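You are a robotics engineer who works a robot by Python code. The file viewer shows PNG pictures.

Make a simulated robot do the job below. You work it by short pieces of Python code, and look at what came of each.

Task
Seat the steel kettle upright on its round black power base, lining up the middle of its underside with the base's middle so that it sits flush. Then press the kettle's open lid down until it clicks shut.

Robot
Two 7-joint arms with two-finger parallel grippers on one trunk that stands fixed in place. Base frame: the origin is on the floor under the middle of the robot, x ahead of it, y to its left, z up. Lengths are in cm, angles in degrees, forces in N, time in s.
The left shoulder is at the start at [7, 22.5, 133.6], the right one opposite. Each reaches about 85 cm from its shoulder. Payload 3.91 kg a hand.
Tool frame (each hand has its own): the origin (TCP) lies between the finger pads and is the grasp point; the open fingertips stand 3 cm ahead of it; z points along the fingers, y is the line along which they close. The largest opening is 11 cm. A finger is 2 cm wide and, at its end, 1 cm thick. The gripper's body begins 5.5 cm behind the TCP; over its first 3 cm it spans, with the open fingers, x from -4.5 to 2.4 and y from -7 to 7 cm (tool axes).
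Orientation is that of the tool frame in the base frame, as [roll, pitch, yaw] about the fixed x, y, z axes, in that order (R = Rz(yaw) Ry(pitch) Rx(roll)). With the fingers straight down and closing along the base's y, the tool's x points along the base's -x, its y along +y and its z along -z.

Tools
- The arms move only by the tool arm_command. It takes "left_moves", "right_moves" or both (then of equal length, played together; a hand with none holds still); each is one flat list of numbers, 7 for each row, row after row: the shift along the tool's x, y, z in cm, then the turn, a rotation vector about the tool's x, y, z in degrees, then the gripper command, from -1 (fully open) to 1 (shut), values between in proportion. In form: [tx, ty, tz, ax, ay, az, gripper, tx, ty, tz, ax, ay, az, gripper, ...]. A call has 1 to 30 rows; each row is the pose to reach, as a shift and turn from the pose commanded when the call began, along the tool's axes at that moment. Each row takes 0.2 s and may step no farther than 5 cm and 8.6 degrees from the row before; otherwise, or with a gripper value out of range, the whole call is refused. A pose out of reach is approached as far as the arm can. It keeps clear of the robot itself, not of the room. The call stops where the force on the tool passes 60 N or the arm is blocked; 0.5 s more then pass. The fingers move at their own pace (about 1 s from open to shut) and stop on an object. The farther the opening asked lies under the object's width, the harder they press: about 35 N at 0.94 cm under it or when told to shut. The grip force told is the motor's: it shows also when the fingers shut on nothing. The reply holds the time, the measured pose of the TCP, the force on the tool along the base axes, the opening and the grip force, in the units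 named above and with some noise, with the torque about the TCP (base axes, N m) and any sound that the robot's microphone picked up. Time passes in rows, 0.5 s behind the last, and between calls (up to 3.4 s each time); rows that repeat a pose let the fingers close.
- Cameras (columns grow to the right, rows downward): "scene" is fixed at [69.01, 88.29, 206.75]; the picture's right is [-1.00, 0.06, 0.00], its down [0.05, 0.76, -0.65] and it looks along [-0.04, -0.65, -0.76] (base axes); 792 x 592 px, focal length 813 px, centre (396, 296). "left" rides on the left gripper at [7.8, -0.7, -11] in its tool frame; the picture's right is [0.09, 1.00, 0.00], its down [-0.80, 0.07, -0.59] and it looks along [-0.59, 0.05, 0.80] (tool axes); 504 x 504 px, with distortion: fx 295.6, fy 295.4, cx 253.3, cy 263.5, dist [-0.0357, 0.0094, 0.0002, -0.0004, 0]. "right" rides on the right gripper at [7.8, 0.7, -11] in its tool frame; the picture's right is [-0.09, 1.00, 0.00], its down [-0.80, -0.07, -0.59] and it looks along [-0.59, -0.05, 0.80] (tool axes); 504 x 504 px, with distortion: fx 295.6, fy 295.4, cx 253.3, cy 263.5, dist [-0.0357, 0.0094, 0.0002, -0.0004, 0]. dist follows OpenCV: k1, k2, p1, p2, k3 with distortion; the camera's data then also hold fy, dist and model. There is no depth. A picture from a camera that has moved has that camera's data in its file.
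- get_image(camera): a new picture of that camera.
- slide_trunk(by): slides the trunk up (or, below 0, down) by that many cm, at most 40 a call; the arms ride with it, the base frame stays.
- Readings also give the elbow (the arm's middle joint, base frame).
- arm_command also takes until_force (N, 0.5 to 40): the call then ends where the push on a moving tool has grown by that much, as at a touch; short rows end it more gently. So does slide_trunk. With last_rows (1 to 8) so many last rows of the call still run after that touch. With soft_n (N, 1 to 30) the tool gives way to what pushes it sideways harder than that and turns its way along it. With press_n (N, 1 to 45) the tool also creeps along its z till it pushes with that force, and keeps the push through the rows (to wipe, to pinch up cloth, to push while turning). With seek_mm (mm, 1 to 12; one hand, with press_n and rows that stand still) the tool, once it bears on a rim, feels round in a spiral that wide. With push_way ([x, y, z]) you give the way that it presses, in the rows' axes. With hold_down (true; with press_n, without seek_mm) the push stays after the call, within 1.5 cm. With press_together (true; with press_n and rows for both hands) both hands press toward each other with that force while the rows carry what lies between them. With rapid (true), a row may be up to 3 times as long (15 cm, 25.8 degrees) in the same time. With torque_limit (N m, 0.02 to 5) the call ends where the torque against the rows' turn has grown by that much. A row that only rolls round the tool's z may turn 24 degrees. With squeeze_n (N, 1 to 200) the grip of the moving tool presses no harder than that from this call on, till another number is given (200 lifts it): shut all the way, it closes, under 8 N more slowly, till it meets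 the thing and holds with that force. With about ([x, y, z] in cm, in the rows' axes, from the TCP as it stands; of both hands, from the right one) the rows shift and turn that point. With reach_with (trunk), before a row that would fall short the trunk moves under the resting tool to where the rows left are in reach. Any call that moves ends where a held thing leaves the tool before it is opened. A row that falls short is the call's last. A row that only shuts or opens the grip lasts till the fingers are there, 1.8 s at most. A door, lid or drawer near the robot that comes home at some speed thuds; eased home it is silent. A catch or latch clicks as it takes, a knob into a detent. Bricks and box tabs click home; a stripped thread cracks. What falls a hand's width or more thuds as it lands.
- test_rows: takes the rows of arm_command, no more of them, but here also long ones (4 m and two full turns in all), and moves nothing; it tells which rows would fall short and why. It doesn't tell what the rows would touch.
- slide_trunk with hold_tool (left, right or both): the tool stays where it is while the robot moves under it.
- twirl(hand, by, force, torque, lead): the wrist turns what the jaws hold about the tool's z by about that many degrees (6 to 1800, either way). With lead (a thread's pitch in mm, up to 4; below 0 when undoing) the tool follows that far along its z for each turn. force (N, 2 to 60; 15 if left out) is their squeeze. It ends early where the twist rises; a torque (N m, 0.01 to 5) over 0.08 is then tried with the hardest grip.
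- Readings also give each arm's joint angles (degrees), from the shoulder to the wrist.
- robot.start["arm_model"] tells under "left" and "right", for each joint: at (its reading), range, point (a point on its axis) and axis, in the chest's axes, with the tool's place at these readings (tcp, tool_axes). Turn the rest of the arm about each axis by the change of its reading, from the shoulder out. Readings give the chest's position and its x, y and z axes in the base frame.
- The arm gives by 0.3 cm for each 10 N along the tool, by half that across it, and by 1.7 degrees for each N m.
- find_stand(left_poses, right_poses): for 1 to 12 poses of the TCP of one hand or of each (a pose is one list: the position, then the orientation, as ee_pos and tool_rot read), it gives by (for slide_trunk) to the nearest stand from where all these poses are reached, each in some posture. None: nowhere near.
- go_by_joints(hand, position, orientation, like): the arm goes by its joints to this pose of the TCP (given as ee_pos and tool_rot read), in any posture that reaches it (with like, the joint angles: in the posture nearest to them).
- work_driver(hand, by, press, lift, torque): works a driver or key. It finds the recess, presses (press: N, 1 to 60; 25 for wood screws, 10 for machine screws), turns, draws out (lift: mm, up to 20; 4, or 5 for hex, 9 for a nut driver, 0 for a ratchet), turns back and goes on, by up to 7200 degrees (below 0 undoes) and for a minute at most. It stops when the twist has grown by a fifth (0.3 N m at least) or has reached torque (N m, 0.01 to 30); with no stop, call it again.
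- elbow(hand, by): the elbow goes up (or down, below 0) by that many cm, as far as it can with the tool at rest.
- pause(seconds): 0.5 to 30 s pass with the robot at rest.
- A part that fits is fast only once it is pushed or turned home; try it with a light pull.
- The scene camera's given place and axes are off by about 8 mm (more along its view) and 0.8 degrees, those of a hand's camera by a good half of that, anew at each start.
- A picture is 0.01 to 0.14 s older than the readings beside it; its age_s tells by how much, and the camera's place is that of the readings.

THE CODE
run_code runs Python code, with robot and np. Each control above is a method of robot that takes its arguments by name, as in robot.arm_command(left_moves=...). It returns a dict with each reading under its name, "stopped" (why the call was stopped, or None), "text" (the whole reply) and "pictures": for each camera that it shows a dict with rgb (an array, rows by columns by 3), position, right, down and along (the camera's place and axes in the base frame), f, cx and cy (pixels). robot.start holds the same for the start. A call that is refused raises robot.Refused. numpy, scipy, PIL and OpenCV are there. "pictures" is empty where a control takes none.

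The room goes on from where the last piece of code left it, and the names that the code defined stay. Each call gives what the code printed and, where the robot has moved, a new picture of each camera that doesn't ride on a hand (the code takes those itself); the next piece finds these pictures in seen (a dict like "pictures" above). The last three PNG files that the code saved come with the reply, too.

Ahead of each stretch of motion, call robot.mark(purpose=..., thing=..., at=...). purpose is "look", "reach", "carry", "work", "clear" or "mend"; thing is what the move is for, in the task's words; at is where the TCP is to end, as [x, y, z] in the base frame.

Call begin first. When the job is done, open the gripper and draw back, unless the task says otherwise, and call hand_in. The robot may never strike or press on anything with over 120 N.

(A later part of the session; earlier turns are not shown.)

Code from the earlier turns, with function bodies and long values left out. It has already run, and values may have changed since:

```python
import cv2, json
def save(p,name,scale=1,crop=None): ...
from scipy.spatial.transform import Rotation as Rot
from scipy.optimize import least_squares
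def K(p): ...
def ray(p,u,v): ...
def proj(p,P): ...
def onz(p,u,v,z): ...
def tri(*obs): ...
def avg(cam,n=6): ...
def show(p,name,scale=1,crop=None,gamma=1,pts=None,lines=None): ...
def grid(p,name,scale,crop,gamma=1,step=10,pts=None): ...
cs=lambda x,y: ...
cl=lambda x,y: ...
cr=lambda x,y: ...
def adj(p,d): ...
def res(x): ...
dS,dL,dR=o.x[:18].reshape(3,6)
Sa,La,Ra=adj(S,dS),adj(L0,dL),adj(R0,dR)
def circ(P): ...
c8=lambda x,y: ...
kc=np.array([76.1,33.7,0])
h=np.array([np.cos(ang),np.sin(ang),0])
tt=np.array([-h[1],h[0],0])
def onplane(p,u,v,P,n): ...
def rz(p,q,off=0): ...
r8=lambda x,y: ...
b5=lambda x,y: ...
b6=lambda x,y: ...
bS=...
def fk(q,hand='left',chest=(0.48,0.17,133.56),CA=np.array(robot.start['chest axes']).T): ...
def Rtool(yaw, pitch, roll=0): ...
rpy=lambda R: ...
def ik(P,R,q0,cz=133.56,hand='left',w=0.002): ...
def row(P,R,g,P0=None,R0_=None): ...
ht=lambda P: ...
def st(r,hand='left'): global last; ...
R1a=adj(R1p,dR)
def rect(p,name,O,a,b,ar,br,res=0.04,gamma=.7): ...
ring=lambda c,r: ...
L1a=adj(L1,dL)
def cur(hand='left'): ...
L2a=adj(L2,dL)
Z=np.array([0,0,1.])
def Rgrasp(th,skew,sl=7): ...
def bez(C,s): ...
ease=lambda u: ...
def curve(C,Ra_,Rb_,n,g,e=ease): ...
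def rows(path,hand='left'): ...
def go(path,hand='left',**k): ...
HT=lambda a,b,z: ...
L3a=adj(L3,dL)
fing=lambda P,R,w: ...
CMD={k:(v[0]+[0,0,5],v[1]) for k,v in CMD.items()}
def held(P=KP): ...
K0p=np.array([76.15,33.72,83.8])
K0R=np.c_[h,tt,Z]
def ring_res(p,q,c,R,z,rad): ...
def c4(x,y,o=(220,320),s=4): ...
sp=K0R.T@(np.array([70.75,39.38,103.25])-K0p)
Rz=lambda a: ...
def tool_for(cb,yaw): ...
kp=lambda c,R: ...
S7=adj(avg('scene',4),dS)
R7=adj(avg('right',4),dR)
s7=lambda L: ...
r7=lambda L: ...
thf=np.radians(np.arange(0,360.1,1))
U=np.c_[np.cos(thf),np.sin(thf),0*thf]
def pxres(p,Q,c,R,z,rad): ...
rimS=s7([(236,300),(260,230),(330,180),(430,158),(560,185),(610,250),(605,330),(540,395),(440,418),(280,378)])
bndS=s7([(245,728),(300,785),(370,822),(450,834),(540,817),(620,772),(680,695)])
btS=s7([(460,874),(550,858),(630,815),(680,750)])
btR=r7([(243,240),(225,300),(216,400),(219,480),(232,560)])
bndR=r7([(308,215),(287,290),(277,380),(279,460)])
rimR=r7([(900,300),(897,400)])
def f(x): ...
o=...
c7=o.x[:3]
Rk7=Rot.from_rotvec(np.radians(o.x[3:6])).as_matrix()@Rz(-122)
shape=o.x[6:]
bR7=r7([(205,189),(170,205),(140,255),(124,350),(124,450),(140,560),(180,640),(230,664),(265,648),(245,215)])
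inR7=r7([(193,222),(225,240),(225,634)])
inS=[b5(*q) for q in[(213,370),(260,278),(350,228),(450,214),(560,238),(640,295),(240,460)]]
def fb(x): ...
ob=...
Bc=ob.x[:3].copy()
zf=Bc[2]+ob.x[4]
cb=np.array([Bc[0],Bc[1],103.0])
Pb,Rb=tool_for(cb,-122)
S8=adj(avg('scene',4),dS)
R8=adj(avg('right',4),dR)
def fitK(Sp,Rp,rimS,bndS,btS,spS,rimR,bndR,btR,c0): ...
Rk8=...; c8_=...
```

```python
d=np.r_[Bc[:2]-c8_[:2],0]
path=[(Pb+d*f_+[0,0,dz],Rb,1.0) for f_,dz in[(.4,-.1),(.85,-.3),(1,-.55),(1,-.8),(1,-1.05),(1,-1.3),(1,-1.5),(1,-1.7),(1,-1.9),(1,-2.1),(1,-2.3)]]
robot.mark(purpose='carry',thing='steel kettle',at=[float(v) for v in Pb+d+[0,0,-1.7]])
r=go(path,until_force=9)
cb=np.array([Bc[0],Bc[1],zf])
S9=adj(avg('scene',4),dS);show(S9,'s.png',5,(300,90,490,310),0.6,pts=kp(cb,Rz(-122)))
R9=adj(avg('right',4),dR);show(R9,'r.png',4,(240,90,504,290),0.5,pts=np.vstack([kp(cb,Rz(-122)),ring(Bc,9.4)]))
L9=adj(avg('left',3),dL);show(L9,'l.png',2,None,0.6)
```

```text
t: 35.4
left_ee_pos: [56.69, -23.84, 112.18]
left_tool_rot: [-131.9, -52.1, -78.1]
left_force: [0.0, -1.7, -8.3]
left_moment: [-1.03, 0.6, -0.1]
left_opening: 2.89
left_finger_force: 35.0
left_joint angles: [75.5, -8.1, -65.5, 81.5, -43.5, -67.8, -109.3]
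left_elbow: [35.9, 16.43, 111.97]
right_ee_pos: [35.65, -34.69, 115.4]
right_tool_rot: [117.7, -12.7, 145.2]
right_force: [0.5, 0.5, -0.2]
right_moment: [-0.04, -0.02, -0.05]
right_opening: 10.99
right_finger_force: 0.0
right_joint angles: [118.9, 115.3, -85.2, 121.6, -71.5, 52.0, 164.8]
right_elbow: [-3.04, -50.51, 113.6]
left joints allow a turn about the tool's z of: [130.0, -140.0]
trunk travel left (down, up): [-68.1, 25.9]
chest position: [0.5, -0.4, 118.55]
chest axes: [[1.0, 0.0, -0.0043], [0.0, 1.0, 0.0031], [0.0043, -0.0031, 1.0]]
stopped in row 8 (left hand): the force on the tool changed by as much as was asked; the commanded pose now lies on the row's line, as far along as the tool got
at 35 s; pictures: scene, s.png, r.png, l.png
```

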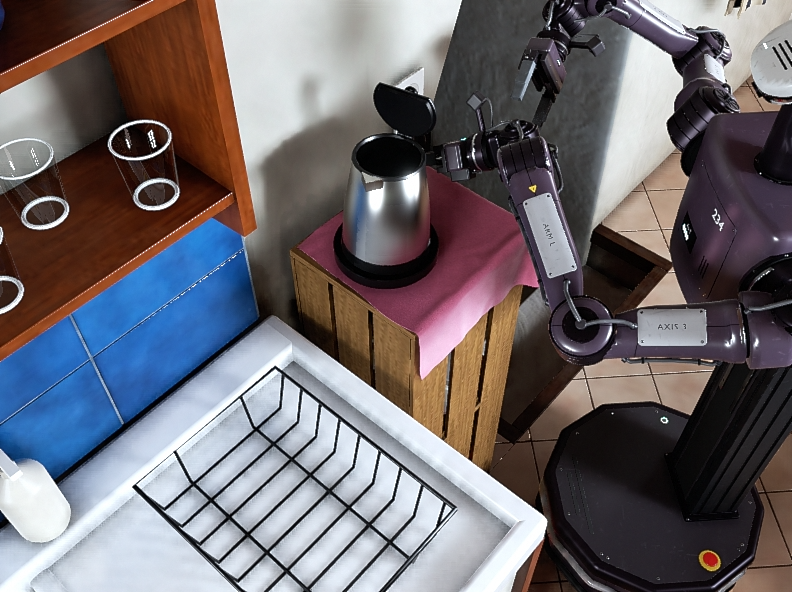

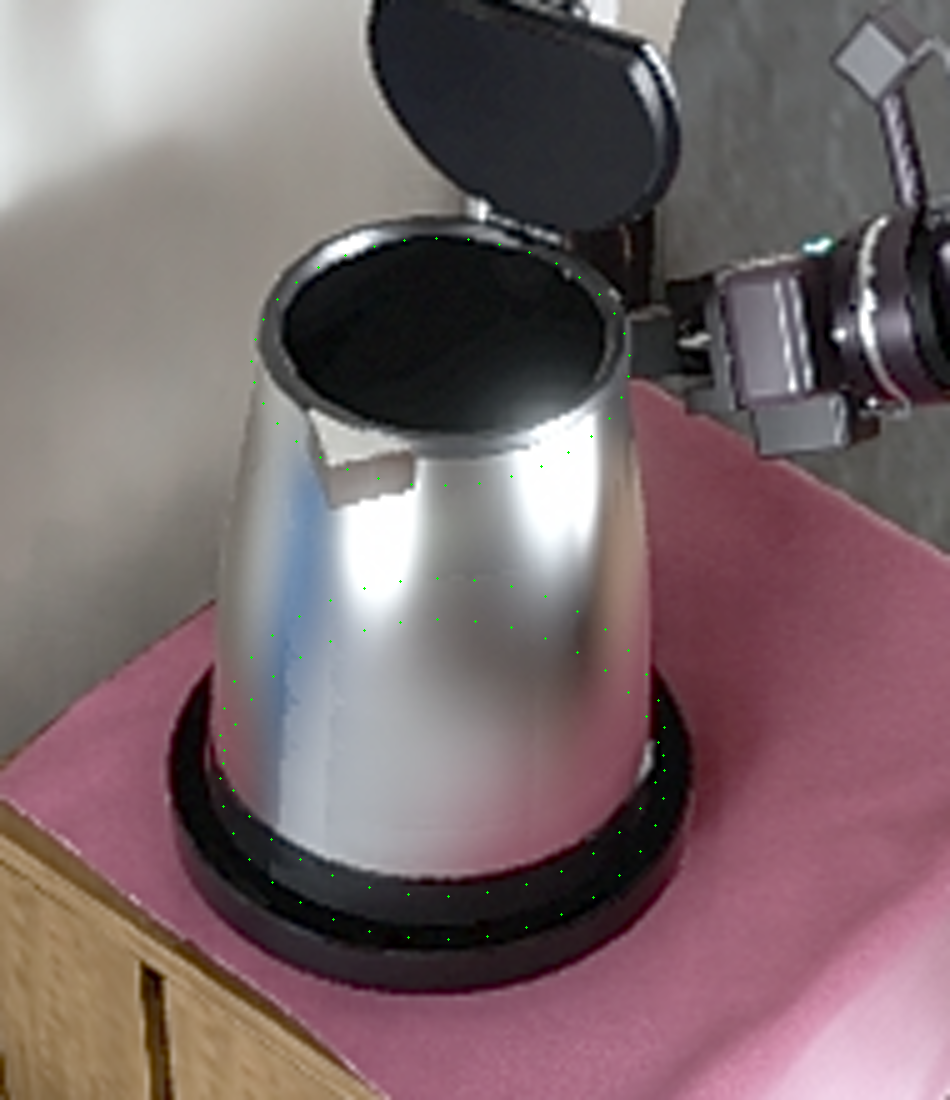

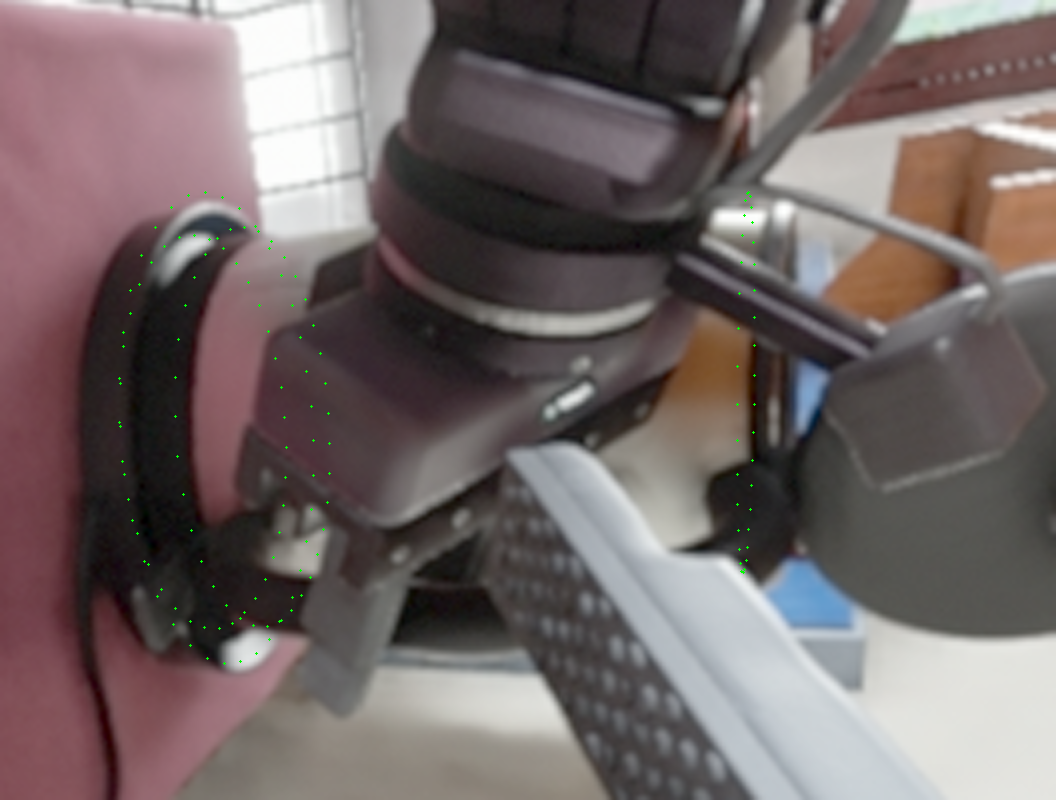

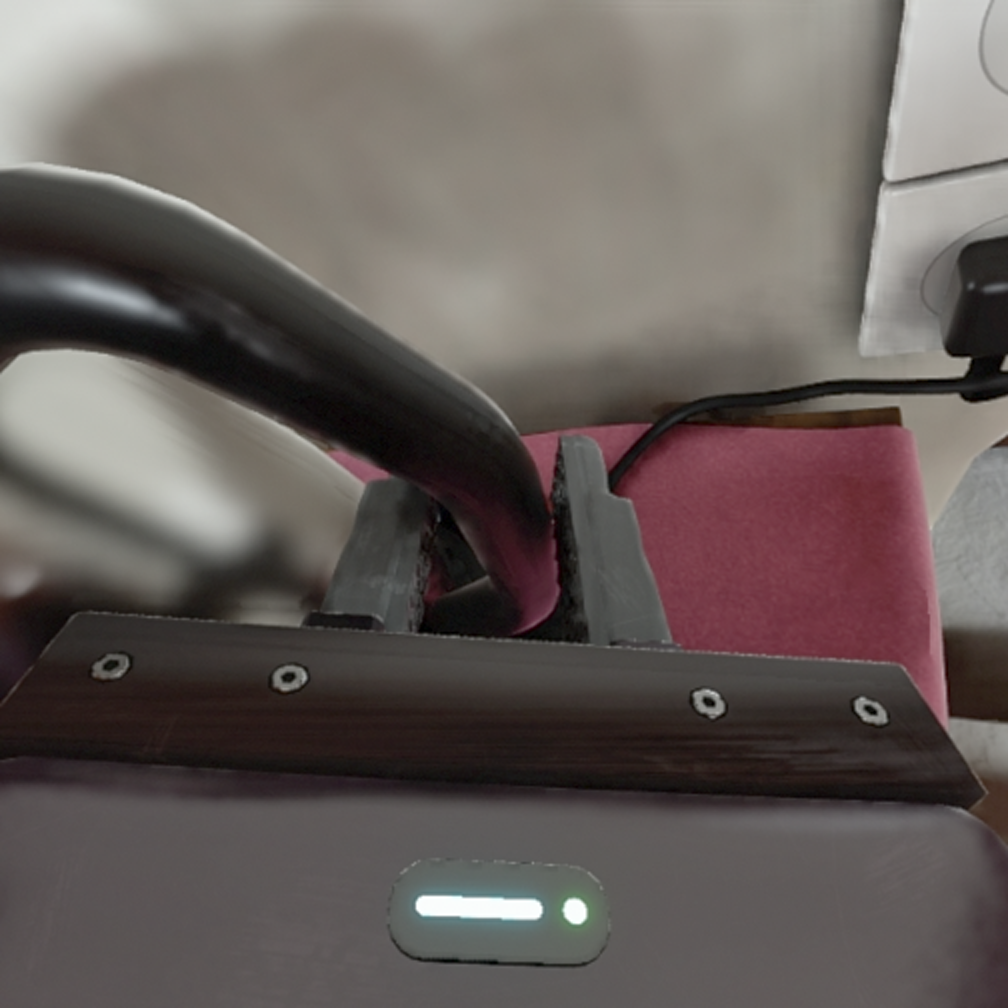

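```python
c9,Rk9=fitK(S9,R9,[(257,335),(280,275),(350,229),(440,215),(595,270),(630,340),(595,405),(530,445),(450,458),(295,402)],
 [(213,750),(250,815),(330,864),(425,880),(510,868),(590,825),(635,780)],[(440,925),(540,905)],(322,466),[],[(235,250),(205,305),(191,400),(197,500)],[],cb)
bS9=s7([(166,760),(180,710),(205,672),(660,672),(685,720),(692,765),(430,950),(300,925),(570,922)])
bR9=r7([(212,199),(178,213),(148,262),(132,350),(132,450),(232,670),(268,652),(250,224)])
def fb(x): return np.r_[pxres(S9,bS9,np.r_[x,Bc[2]],np.eye(3),0,9.4),pxres(R9,bR9,np.r_[x,Bc[2]],np.eye(3),0,9.4)]
o2=least_squares(fb,[63.3,-13.3],jac=lambda x:np.array([(fb(x+d)-fb(x-d))/.02 for d in np.eye(2)*.01]).T);print(o2.x,o2.fun)
show(R9,'r.png',8,(250,170,350,280),0.4)
```

```text
[ 63.93 -13.24 102.44   1.12  -2.12   0.43] [1.2  2.07 0.43] [ 0.81  0.65 -0.06 -0.32 -0.02  0.26  0.99  0.07 -0.24  0.95  0.9  -0.21
 -0.69 -0.46  0.04  1.02  0.12 -0.43 -0.45  0.49  0.24  0.19 -0.31  0.31
 -0.85]
[ 63.76 -13.31] [-0.04  0.43  0.71 -0.12  0.06  0.11  0.79  0.92  0.41 -0.75 -0.27  0.1
  1.17  1.51 -0.23 -0.3  -0.04]
at 35 s; pictures: r.png
```

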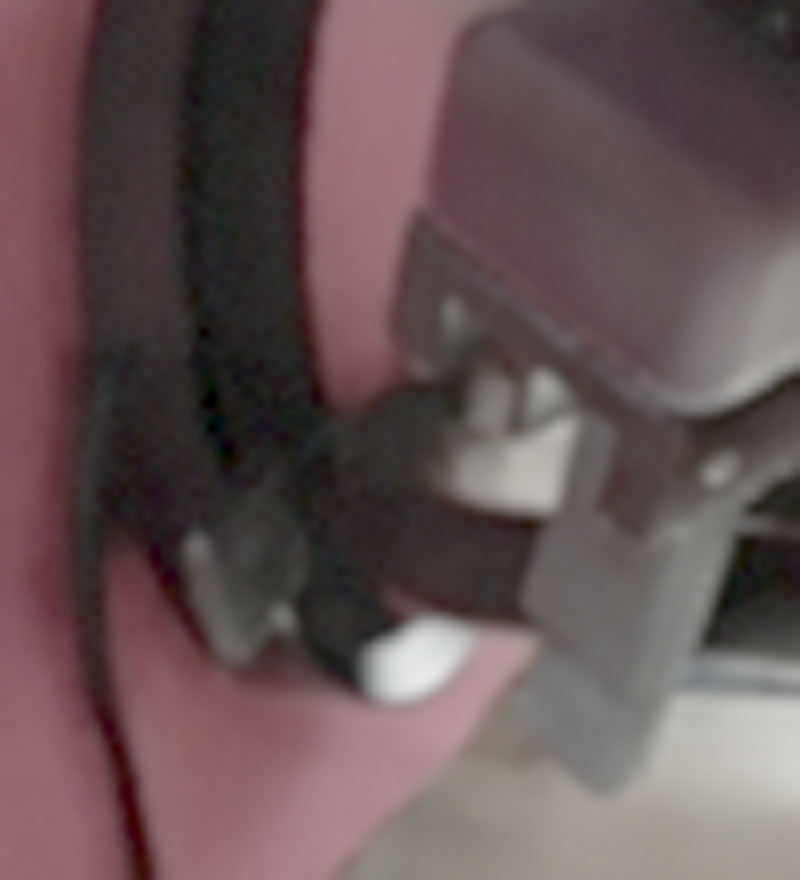

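```python
Pm,Rm=cur();CMD['left']=(np.r_[(Pb+d)[:2],Pm[2]-0.05],Rb)
ky=Rz(-122)[:,1];kx=Rz(-122)[:,0]
P0_,R0_=CMD['left'];gp=P0_+0.85*R0_[:,2]
def unroll(a,dz,g):
    Q=Rot.from_rotvec(np.radians(-a)*ky).as_matrix();return (gp+Q@(P0_-gp)+[0,0,dz],Q@R0_,g)
path=[unroll(1.5,-.05,1),unroll(4,-.12,1),unroll(7,-.2,1),unroll(10,-.25,1),unroll(12,-.25,1),unroll(12,-.25,0.2)]
robot.mark(purpose='carry',thing='steel kettle',at=[float(v) for v in path[-1][0]])
r=go(path)
Bc[:2]=o2.x;cb=np.array([Bc[0],Bc[1],zf])
S10=adj(avg('scene',4),dS);show(S10,'s.png',5,(300,90,490,310),0.6,pts=kp(cb,Rz(-122)))
R10=adj(avg('right',4),dR);show(R10,'r.png',4,(240,90,504,290),0.5,pts=np.vstack([kp(cb,Rz(-122)),ring(Bc,9.4)]))
L10=adj(avg('left',3),dL);show(L10,'l.png',2,None,0.6)
l7=lambda x,y:c4(x,y,(160,170),7)
rk=lambda a,z:tuple(proj(R1a,HT(a,0,z))[0])
for n,ob_ in dict(knob=[(Sa,*c8(305,255)),(L1a,*l7(785,308)),(R1a,*rk(7.2,110.9))],stem=[(Sa,*c8(355,300)),(L1a,*l7(712,322)),(R1a,*rk(5.8,110.8))],lidtop=[(Sa,*c8(392,292)),(R1a,*rk(4.9,113.0))]).items():
    P,e=tri(*ob_);print(n,K0R.T@(P-K0p),e)
P,e=tri((L3a,35,58),(L2a,284,122));print('hinge end',K0R.T@(P-K0p),e)
```

```text
t: 37.6
left_ee_pos: [56.8, -23.58, 111.8]
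left_tool_rot: [-149.6, -60.0, -63.2]
left_force: [0.0, 1.0, -0.1]
left_moment: [0.02, -0.01, 0.02]
left_opening: 4.45
left_finger_force: 0.1
left_joint angles: [71.3, -6.6, -61.4, 83.0, -41.5, -63.7, -105.2]
left_elbow: [35.52, 17.48, 109.98]
right_ee_pos: [35.52, -34.78, 115.49]
right_tool_rot: [117.6, -12.6, 145.3]
right_force: [0.2, -0.2, 0.3]
right_moment: [-0.02, -0.02, -0.01]
right_opening: 10.99
right_finger_force: 0.1
right_joint angles: [118.9, 115.2, -85.3, 121.4, -71.5, 52.0, 164.7]
right_elbow: [-3.04, -50.51, 113.6]
left joints allow a turn about the tool's z of: [140.0, -110.0]
trunk travel left (down, up): [-68.1, 25.9]
chest position: [0.33, -0.28, 118.57]
chest axes: [[1.0, 0.0, -0.003], [0.0, 1.0, 0.0027], [0.003, -0.0027, 1.0]]
knob [ 7.11  0.44 26.9 ] [0.08, 0.1, 0.02]
stem [ 5.78  0.41 26.82] [0.18, 0.14, 0.06]
lidtop [ 4.67  0.67 28.9 ] [0.12, 0.12]
hinge end [ 5.58 -0.75 19.35] [0.01, 0.01]
at 38 s; pictures: scene, s.png, r.png, l.png
```

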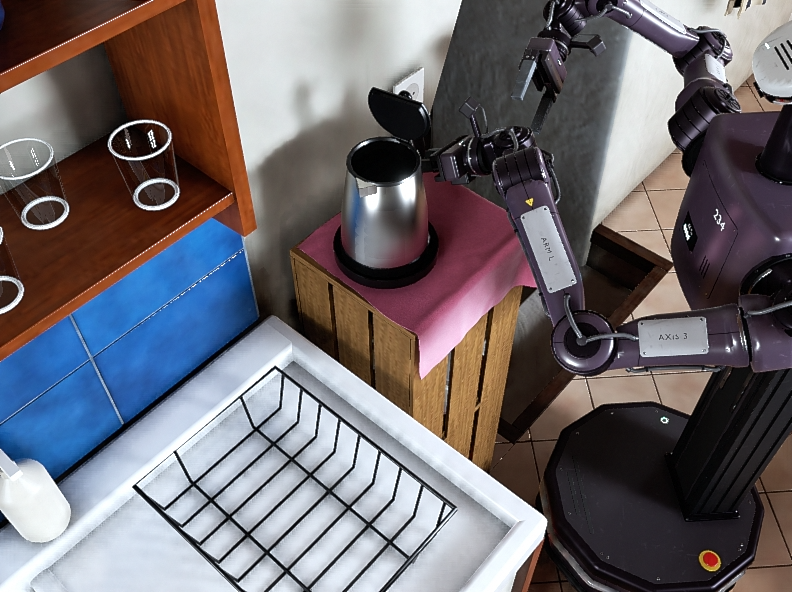

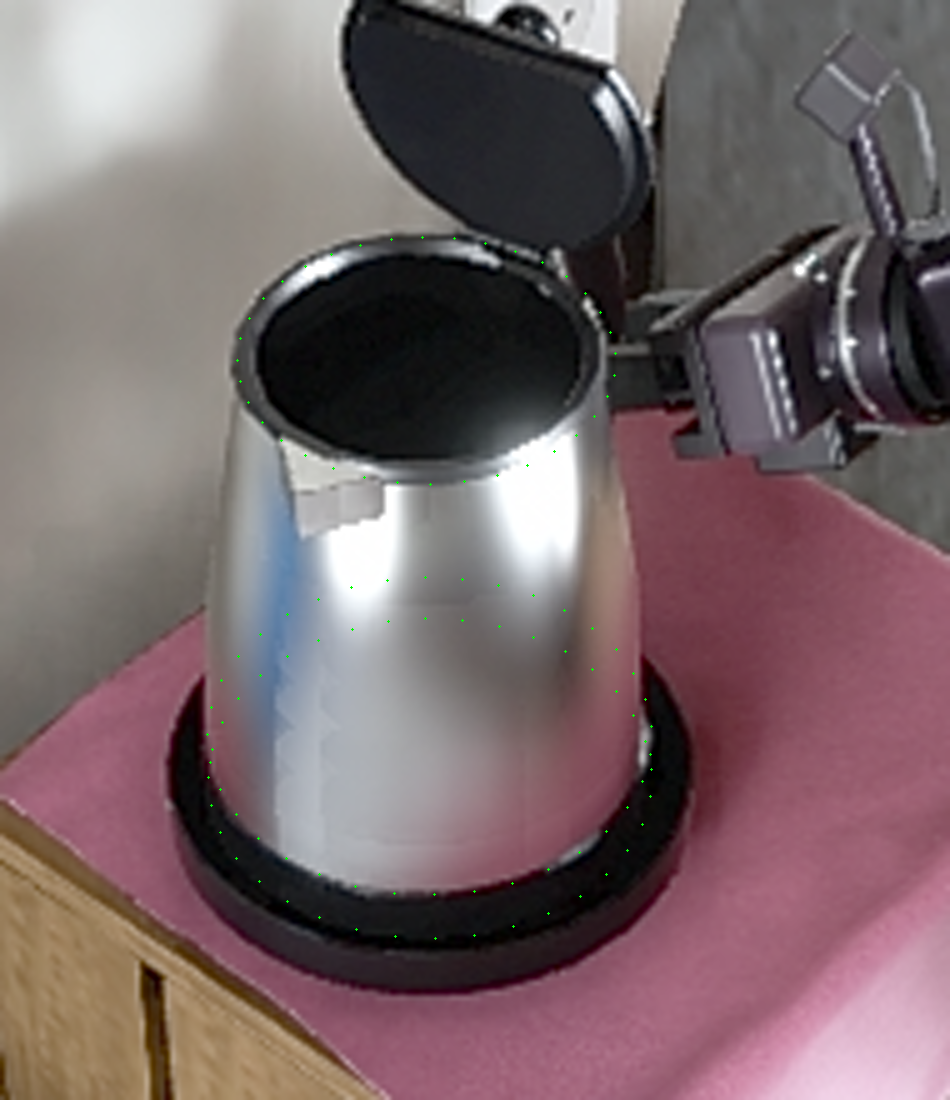

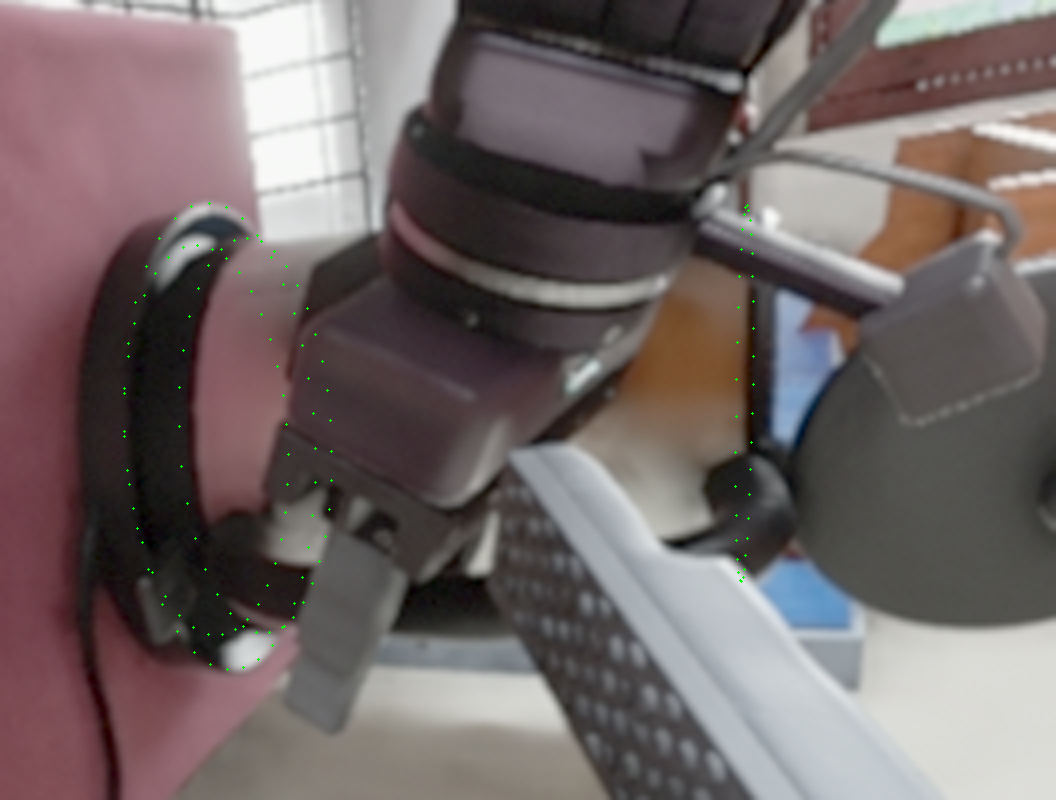

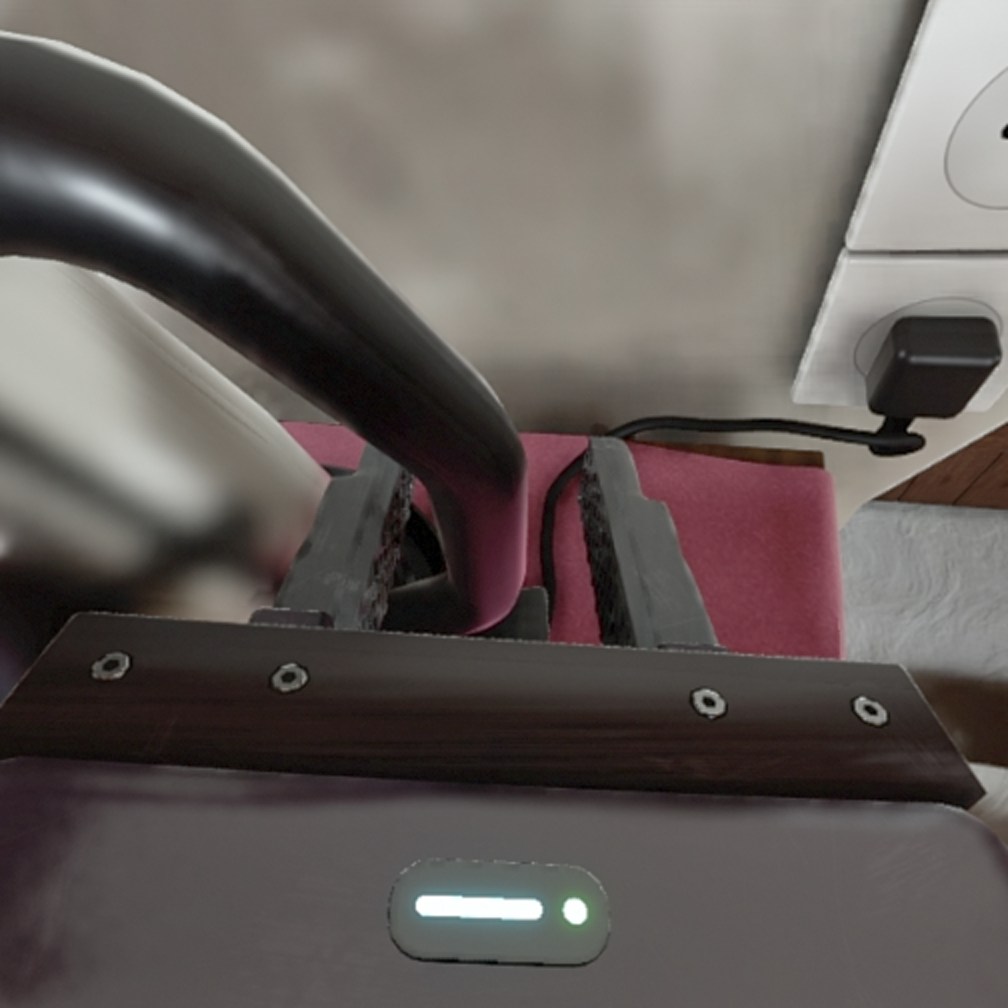

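```python
c10,Rk10=fitK(S10,R10,[(231,362),(252,298),(325,248),(420,232),(572,282),(607,352),(575,422),(510,465),(425,481),(268,430)],
 [(208,765),(245,830),(325,878),(420,893),(505,883),(590,840),(632,785)],[],(292,492),[],[(235,257),(205,312),(192,400),(197,500)],[],cb)
print('offset',c10-cb)
yawk=rpy(Rk10)[2];Rk=Rz(yawk);top=c10+19.3*Rk10[:,2];ck=top-[0,0,19.3]
KF=lambda a,b,z:ck+Rk@[a,b,z]
hg=np.array([5.6,19.4]);k0=np.array([7.55,26.95])-hg
print('knob radius',np.linalg.norm(k0))
def knob(a):
    c,s=np.cos(np.radians(a)),np.sin(np.radians(a));return hg+np.array([[c,-s],[s,c]])@k0
print([(a,knob(a)) for a in(0,30,60,75,80,85)])
P0_,R0_=CMD['left']
for thl in(35,45,55):
    Rl=Rtool(yawk+90,thl)
    pp=[(P0_-5.5*R0_[:,2],R0_,.2),(KF(11,-2,29),Rl,1),(KF(4,-2,29.5),Rl,1),(KF(-1.5,-2,24),Rl,1)]
    print(thl,robot.test_rows(left_moves=rows(pp))['text'])
rect(L1a,'k.png',kc+0.4*tt,h,Z,(0,12),(100,118),0.02,.6)
```

```text
[ 64.01 -13.16 102.09  -0.21   0.1   -0.69] [ 0.02 -0.23 -0.69] [ 0.53  0.16 -0.05  0.02 -0.21  0.03  0.45 -0.04 -0.03  0.53  0.76 -0.07
 -0.36 -0.27 -0.62 -0.6  -0.04  1.88  0.56 -0.04 -0.72  0.26 -0.68]
offset [0.25 0.15 0.36]
knob radius 7.797756087490812
[(0, array([ 7.55, 26.95])), (30, array([ 3.51, 26.91])), (60, array([ 0.04, 24.86])), (75, array([-1.19, 23.24])), (80, array([-1.5 , 22.63])), (85, array([-1.75, 22.  ]))]
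35 every row is in reach
45 left hand would fall short: row 2 (row 2: the arm would meet the robot's body; short by 1.1 cm and 2.0 degrees; another posture of the arm reaches the last pose; with reach_with the robot looks for a place from which the rows are in reach)
55 left hand would fall short: row 2, 3, 4 (row 2: the arm would meet the robot's body; short by 4.3 cm and 8.0 degrees; another posture of the arm reaches the last pose; with reach_with the robot looks for a place from which the rows are in reach)
at 38 s; pictures: scene, k.png
```

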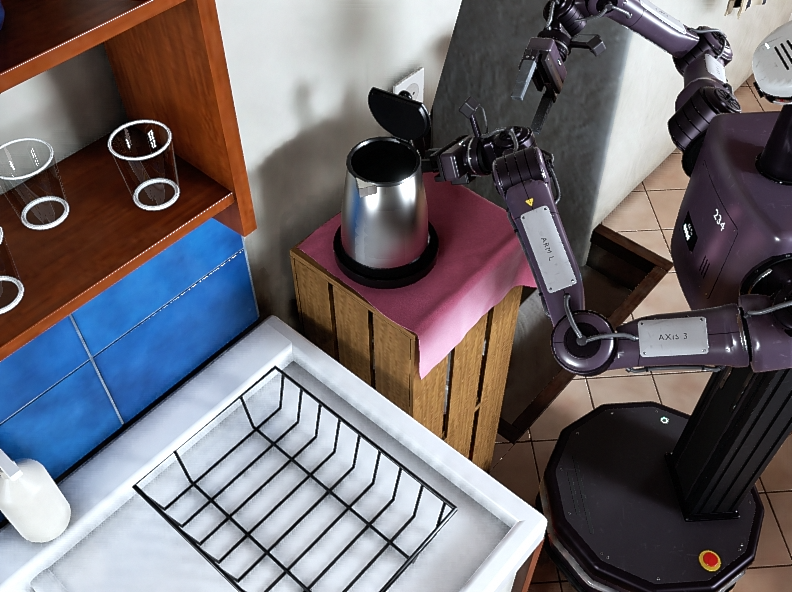

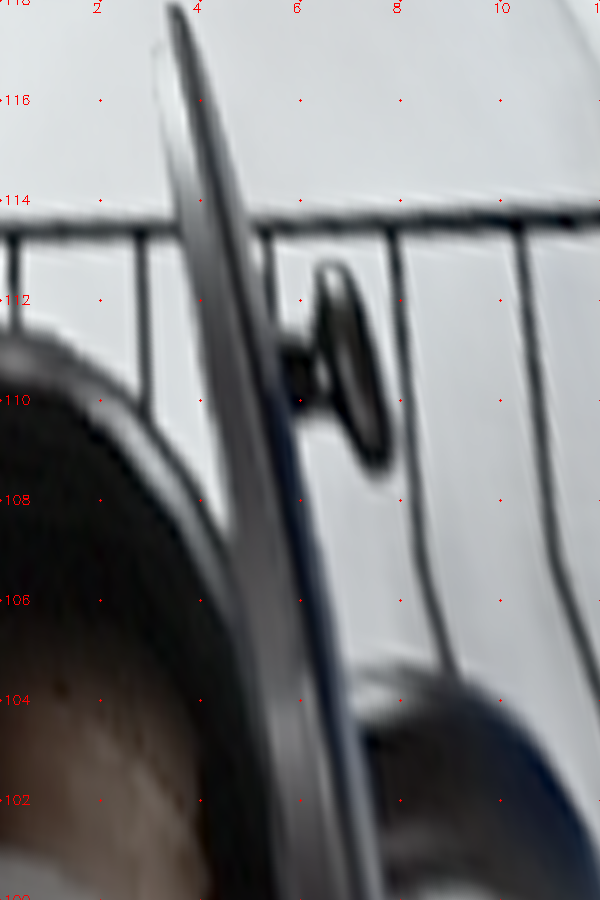

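```python
Rl=Rtool(yawk+90,33);Eo=np.array([-1,0,3.])
tcpE=lambda a,b,z:KF(a,b,z)-Rl@Eo
Ppl=tcpE(10.3,0,26.2)
path=curve([P0_,P0_-9*R0_[:,2],KF(11.5,-7,25),Ppl],P0_,None,1,1) if False else curve([P0_,P0_-7*R0_[:,2],P0_-7*R0_[:,2],KF(11.5,-5.5,25),Ppl],R0_,Rl,14,.2)
kf=lambda P:Rk.T@(P-ck)
path=[(P,R,.2 if i<6 else 1.0) for i,(P,R,g) in enumerate(path)]
for P,R,g in path: print(kf(P+R@[1,0,3]),kf(P+R@[2.4,-5.5,-5.5]),g)
arc=[(9.6,26.2),(8.6,26.25),(7.4,26.45),(6.0,26.65),(4.5,26.55),(3.0,26.2),(1.6,25.6),(0.4,24.85),(-0.5,24.1),(-1.1,23.5)]
t_=robot.test_rows(left_moves=rows(path+[(tcpE(a,0,z),Rl,1) for a,z in arc]+[(tcpE(-1.5,0,20),Rl,1)]))['text'];print(t_)
```

```text
[13.03  2.4   9.55] [ 8.56 -4.34 15.8 ] 0.2
[13.08  1.48  9.99] [ 8.58 -5.25 16.22] 0.2
[13.15  0.27 10.6 ] [ 8.57 -6.43 16.82] 0.2
[13.18 -0.91 11.41] [ 8.52 -7.58 17.6 ] 0.2
[13.14 -1.86 12.5 ] [ 8.37 -8.48 18.65] 0.2
[12.98 -2.43 14.02] [ 8.11 -9.01 20.14] 0.2
[12.7  -2.59 16.06] [ 7.71 -9.13 22.12] 1.0
[12.3  -2.38 18.52] [ 7.2  -8.88 24.53] 1.0
[11.82 -1.87 21.15] [ 6.62 -8.34 27.12] 1.0
[11.34 -1.16 23.62] [ 6.04 -7.59 29.54] 1.0
[10.91 -0.38 25.6 ] [ 5.53 -6.78 31.48] 1.0
[10.58  0.36 26.94] [ 5.13 -6.03 32.78] 1.0
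[10.37  0.89 27.66] [ 4.89 -5.48 33.47] 1.0
[10.3   1.09 27.88] [ 4.8  -5.28 33.68] 1.0
every row is in reach
at 38 s; pictures: scene
```

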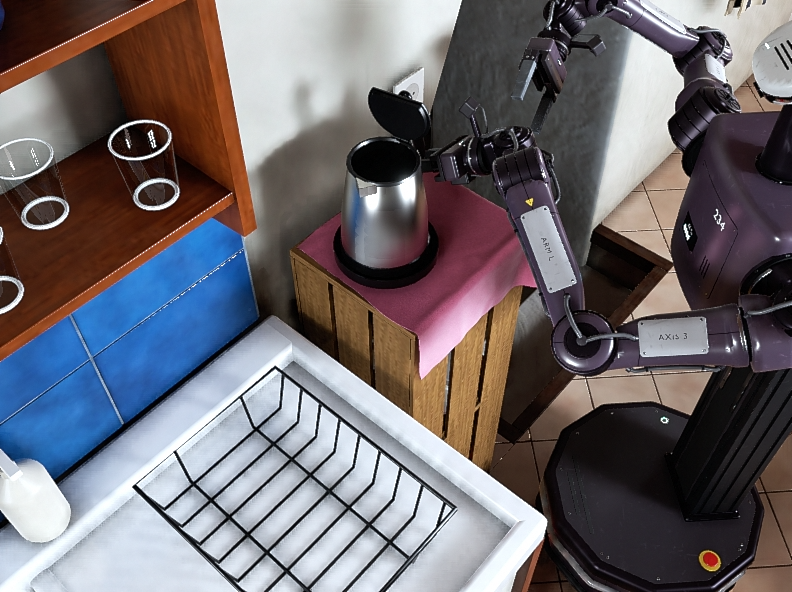

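```python
path=curve([P0_,P0_-8.5*R0_[:,2],P0_-9*R0_[:,2],KF(11.8,-6,25),Ppl],R0_,Rl,14,.2)
path=[(P,R,.2 if i<5 else 1.0) for i,(P,R,g) in enumerate(path)]
t_=robot.test_rows(left_moves=rows(path+[(tcpE(a,0,z),Rl,1) for a,z in arc]+[(tcpE(-1.5,0,20),Rl,1)]))['text'];assert 'every' in t_,t_
robot.mark(purpose='reach',thing="kettle's lid",at=[float(v) for v in Ppl])
r=go(path)
mk=np.array([KF(7.1,0,26.9),KF(5.8,0,26.8),KF(5.6,0,19.4),KF(10,0,18.9)])
S11=adj(avg('scene',4),dS);show(S11,'s.png',4,(300,40,520,310),0.6,pts=np.vstack([kp(c10,Rk10),mk]))
R11=adj(avg('right',4),dR);show(R11,'r.png',4,(240,90,504,290),0.5,pts=mk)
L11=adj(avg('left',3),dL);show(L11,'l.png',2,None,0.6,pts=np.vstack([mk,ring(top,6.09)]))
```

```text
t: 42.5
left_ee_pos: [56.92, -20.7, 130.77]
left_tool_rot: [179.9, -56.9, -32.7]
left_force: [0.7, 0.2, 0.3]
left_moment: [0.03, 0.0, -0.04]
left_opening: 0.0
left_finger_force: 25.8
left_joint angles: [123.3, -5.7, -77.9, 63.2, -68.3, -11.2, -49.2]
left_elbow: [31.46, 17.65, 135.29]
right_ee_pos: [35.51, -34.77, 115.5]
right_tool_rot: [117.6, -12.6, 145.3]
right_force: [0.2, -0.5, 0.0]
right_moment: [0.0, 0.0, 0.01]
right_opening: 10.99
right_finger_force: 0.1
right_joint angles: [118.8, 115.1, -85.1, 121.4, -71.5, 52.0, 164.7]
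right_elbow: [-2.47, -50.5, 113.29]
left joints allow a turn about the tool's z of: [170.0, -250.0]
trunk travel left (down, up): [-68.1, 25.9]
chest position: [0.48, -0.23, 118.53]
chest axes: [[1.0, 0.0, -0.0029], [0.0, 1.0, 0.0026], [0.0029, -0.0026, 1.0]]
at 43 s; pictures: scene, s.png, r.png, l.png
```

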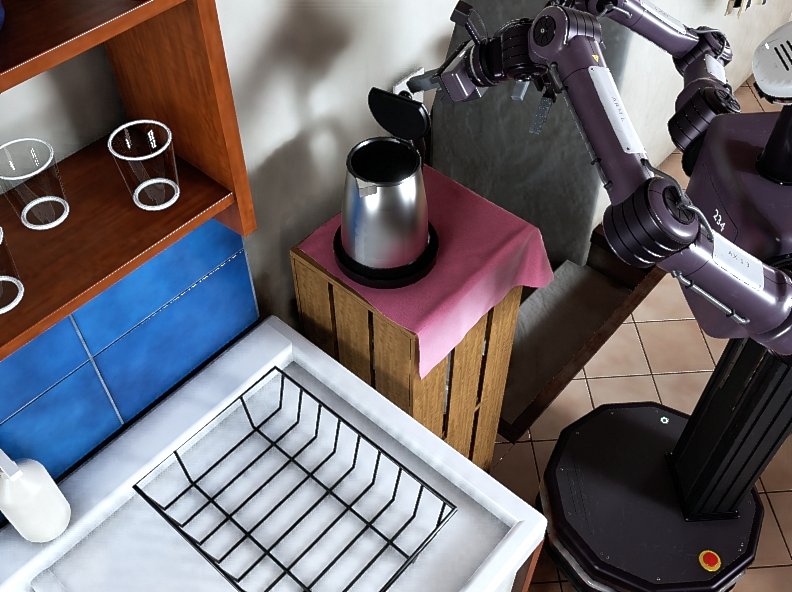

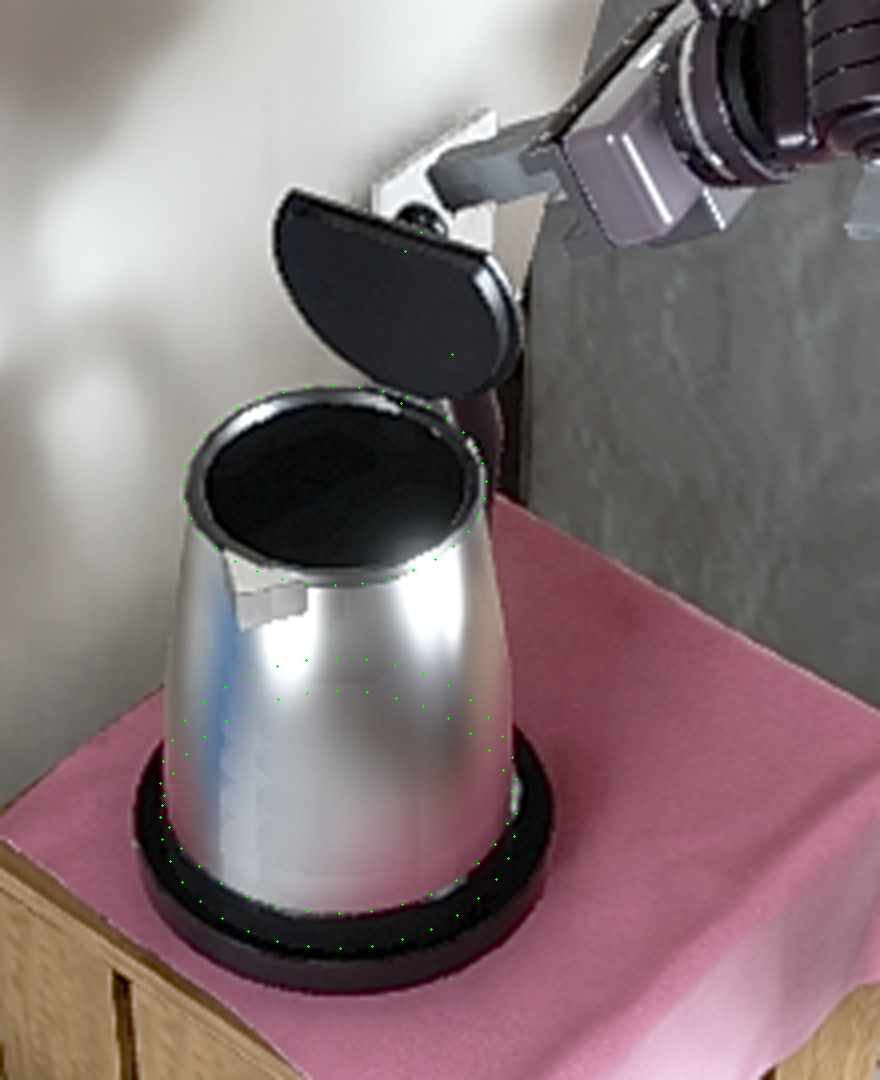

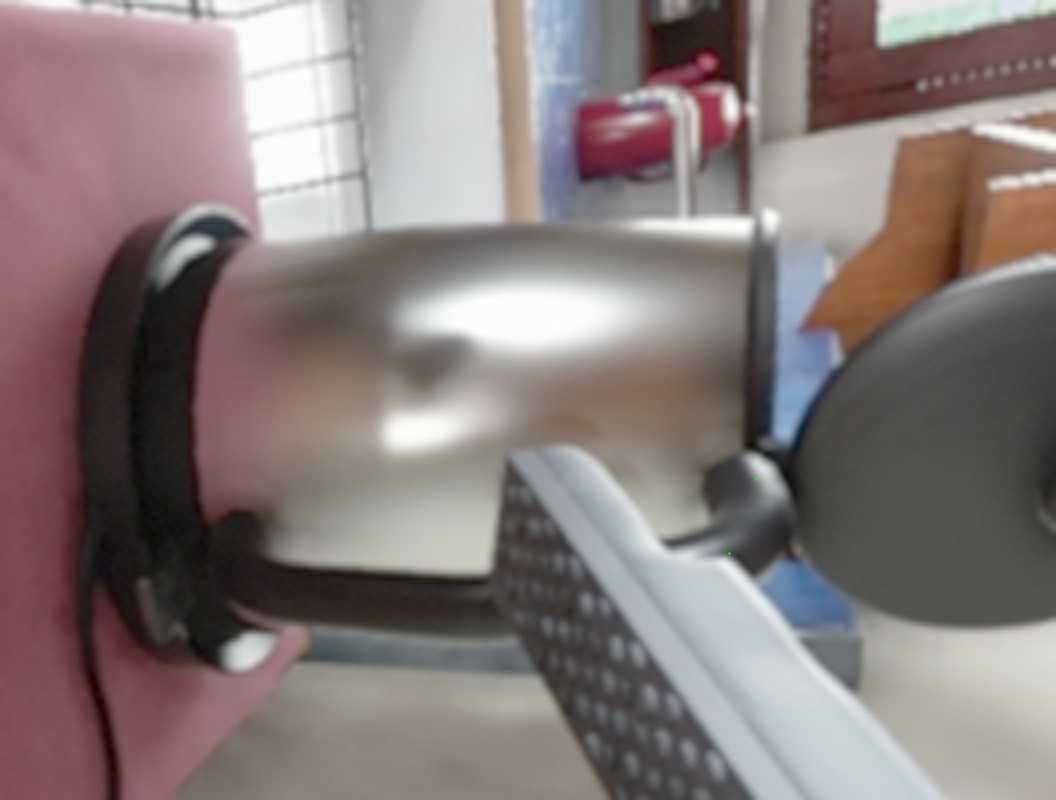

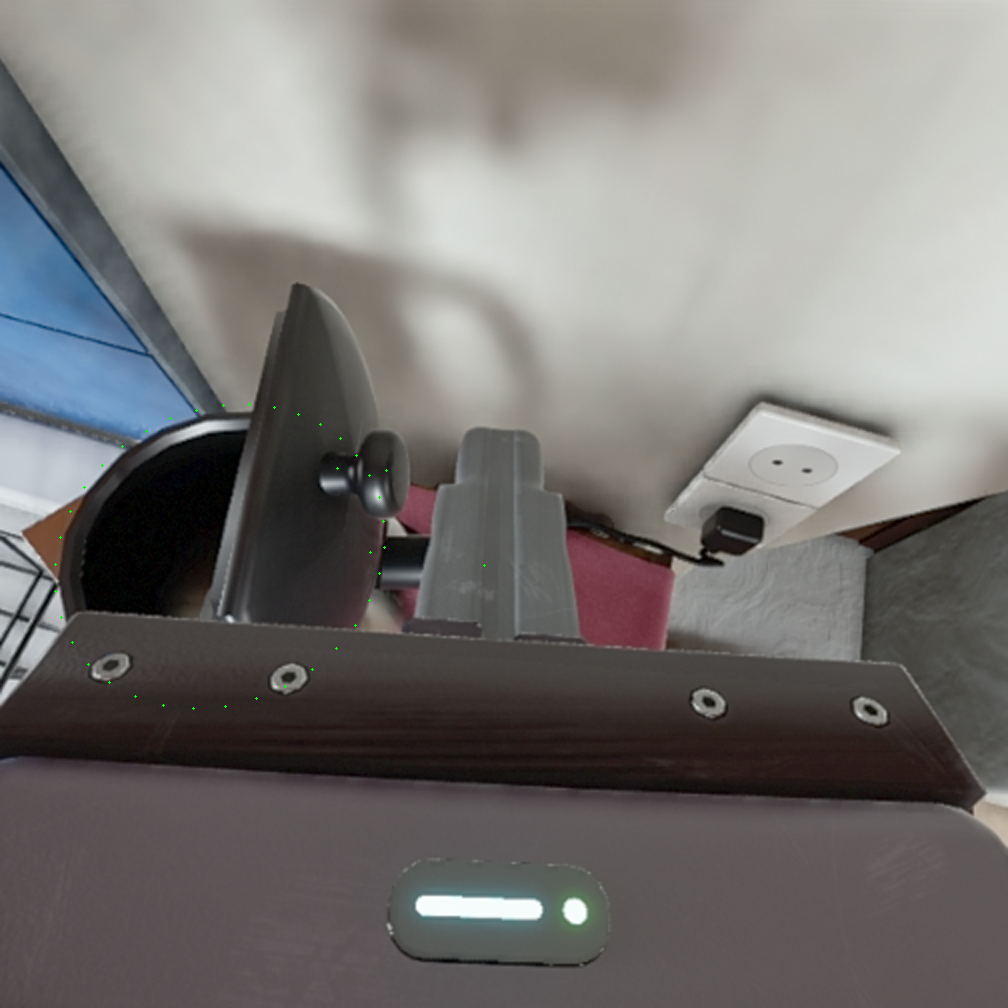

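```python
path=[(tcpE(a,.15,z),Rl,1) for a,z in arc]
robot.mark(purpose='work',thing="kettle's lid",at=[float(v) for v in tcpE(-1.5,.15,22)])
r=go(path,until_force=7)
print(kf(cur()[0]+cur()[1]@Eo))
S12=adj(avg('scene',4),dS);show(S12,'s.png',4,(300,40,520,310),0.6,pts=kp(c10,Rk10))
R12=adj(avg('right',4),dR);show(R12,'r.png',4,(240,90,504,290),0.5)
L12=adj(avg('left',3),dL);show(L12,'l.png',2,None,0.6,pts=ring(top,6.09))
```

```text
t: 47.9
left_ee_pos: [63.34, -11.15, 128.01]
left_tool_rot: [-179.8, -56.9, -32.9]
left_force: [-0.1, -0.5, -0.5]
left_moment: [0.0, -0.01, 0.02]
left_opening: 0.0
left_finger_force: 26.0
left_joint angles: [116.6, 9.5, -79.8, 71.3, -63.4, -10.2, -58.0]
left_elbow: [33.89, 25.57, 132.26]
right_ee_pos: [35.54, -34.76, 115.5]
right_tool_rot: [117.6, -12.6, 145.3]
right_force: [-0.7, 0.7, 0.2]
right_moment: [0.0, 0.0, 0.04]
right_opening: 10.99
right_finger_force: 0.0
right_joint angles: [118.8, 115.1, -85.1, 121.3, -71.6, 52.1, 164.6]
right_elbow: [-2.68, -50.52, 113.32]
left joints allow a turn about the tool's z of: [160.0, -270.0]
trunk travel left (down, up): [-68.1, 25.9]
chest position: [0.43, -0.13, 118.61]
chest axes: [[1.0, 0.0, -0.0033], [0.0, 1.0, 0.0021], [0.0033, -0.0021, 1.0]]
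heard: click
[-1.25  0.33 23.44]
at 48 s; pictures: scene, s.png, r.png, l.png
```

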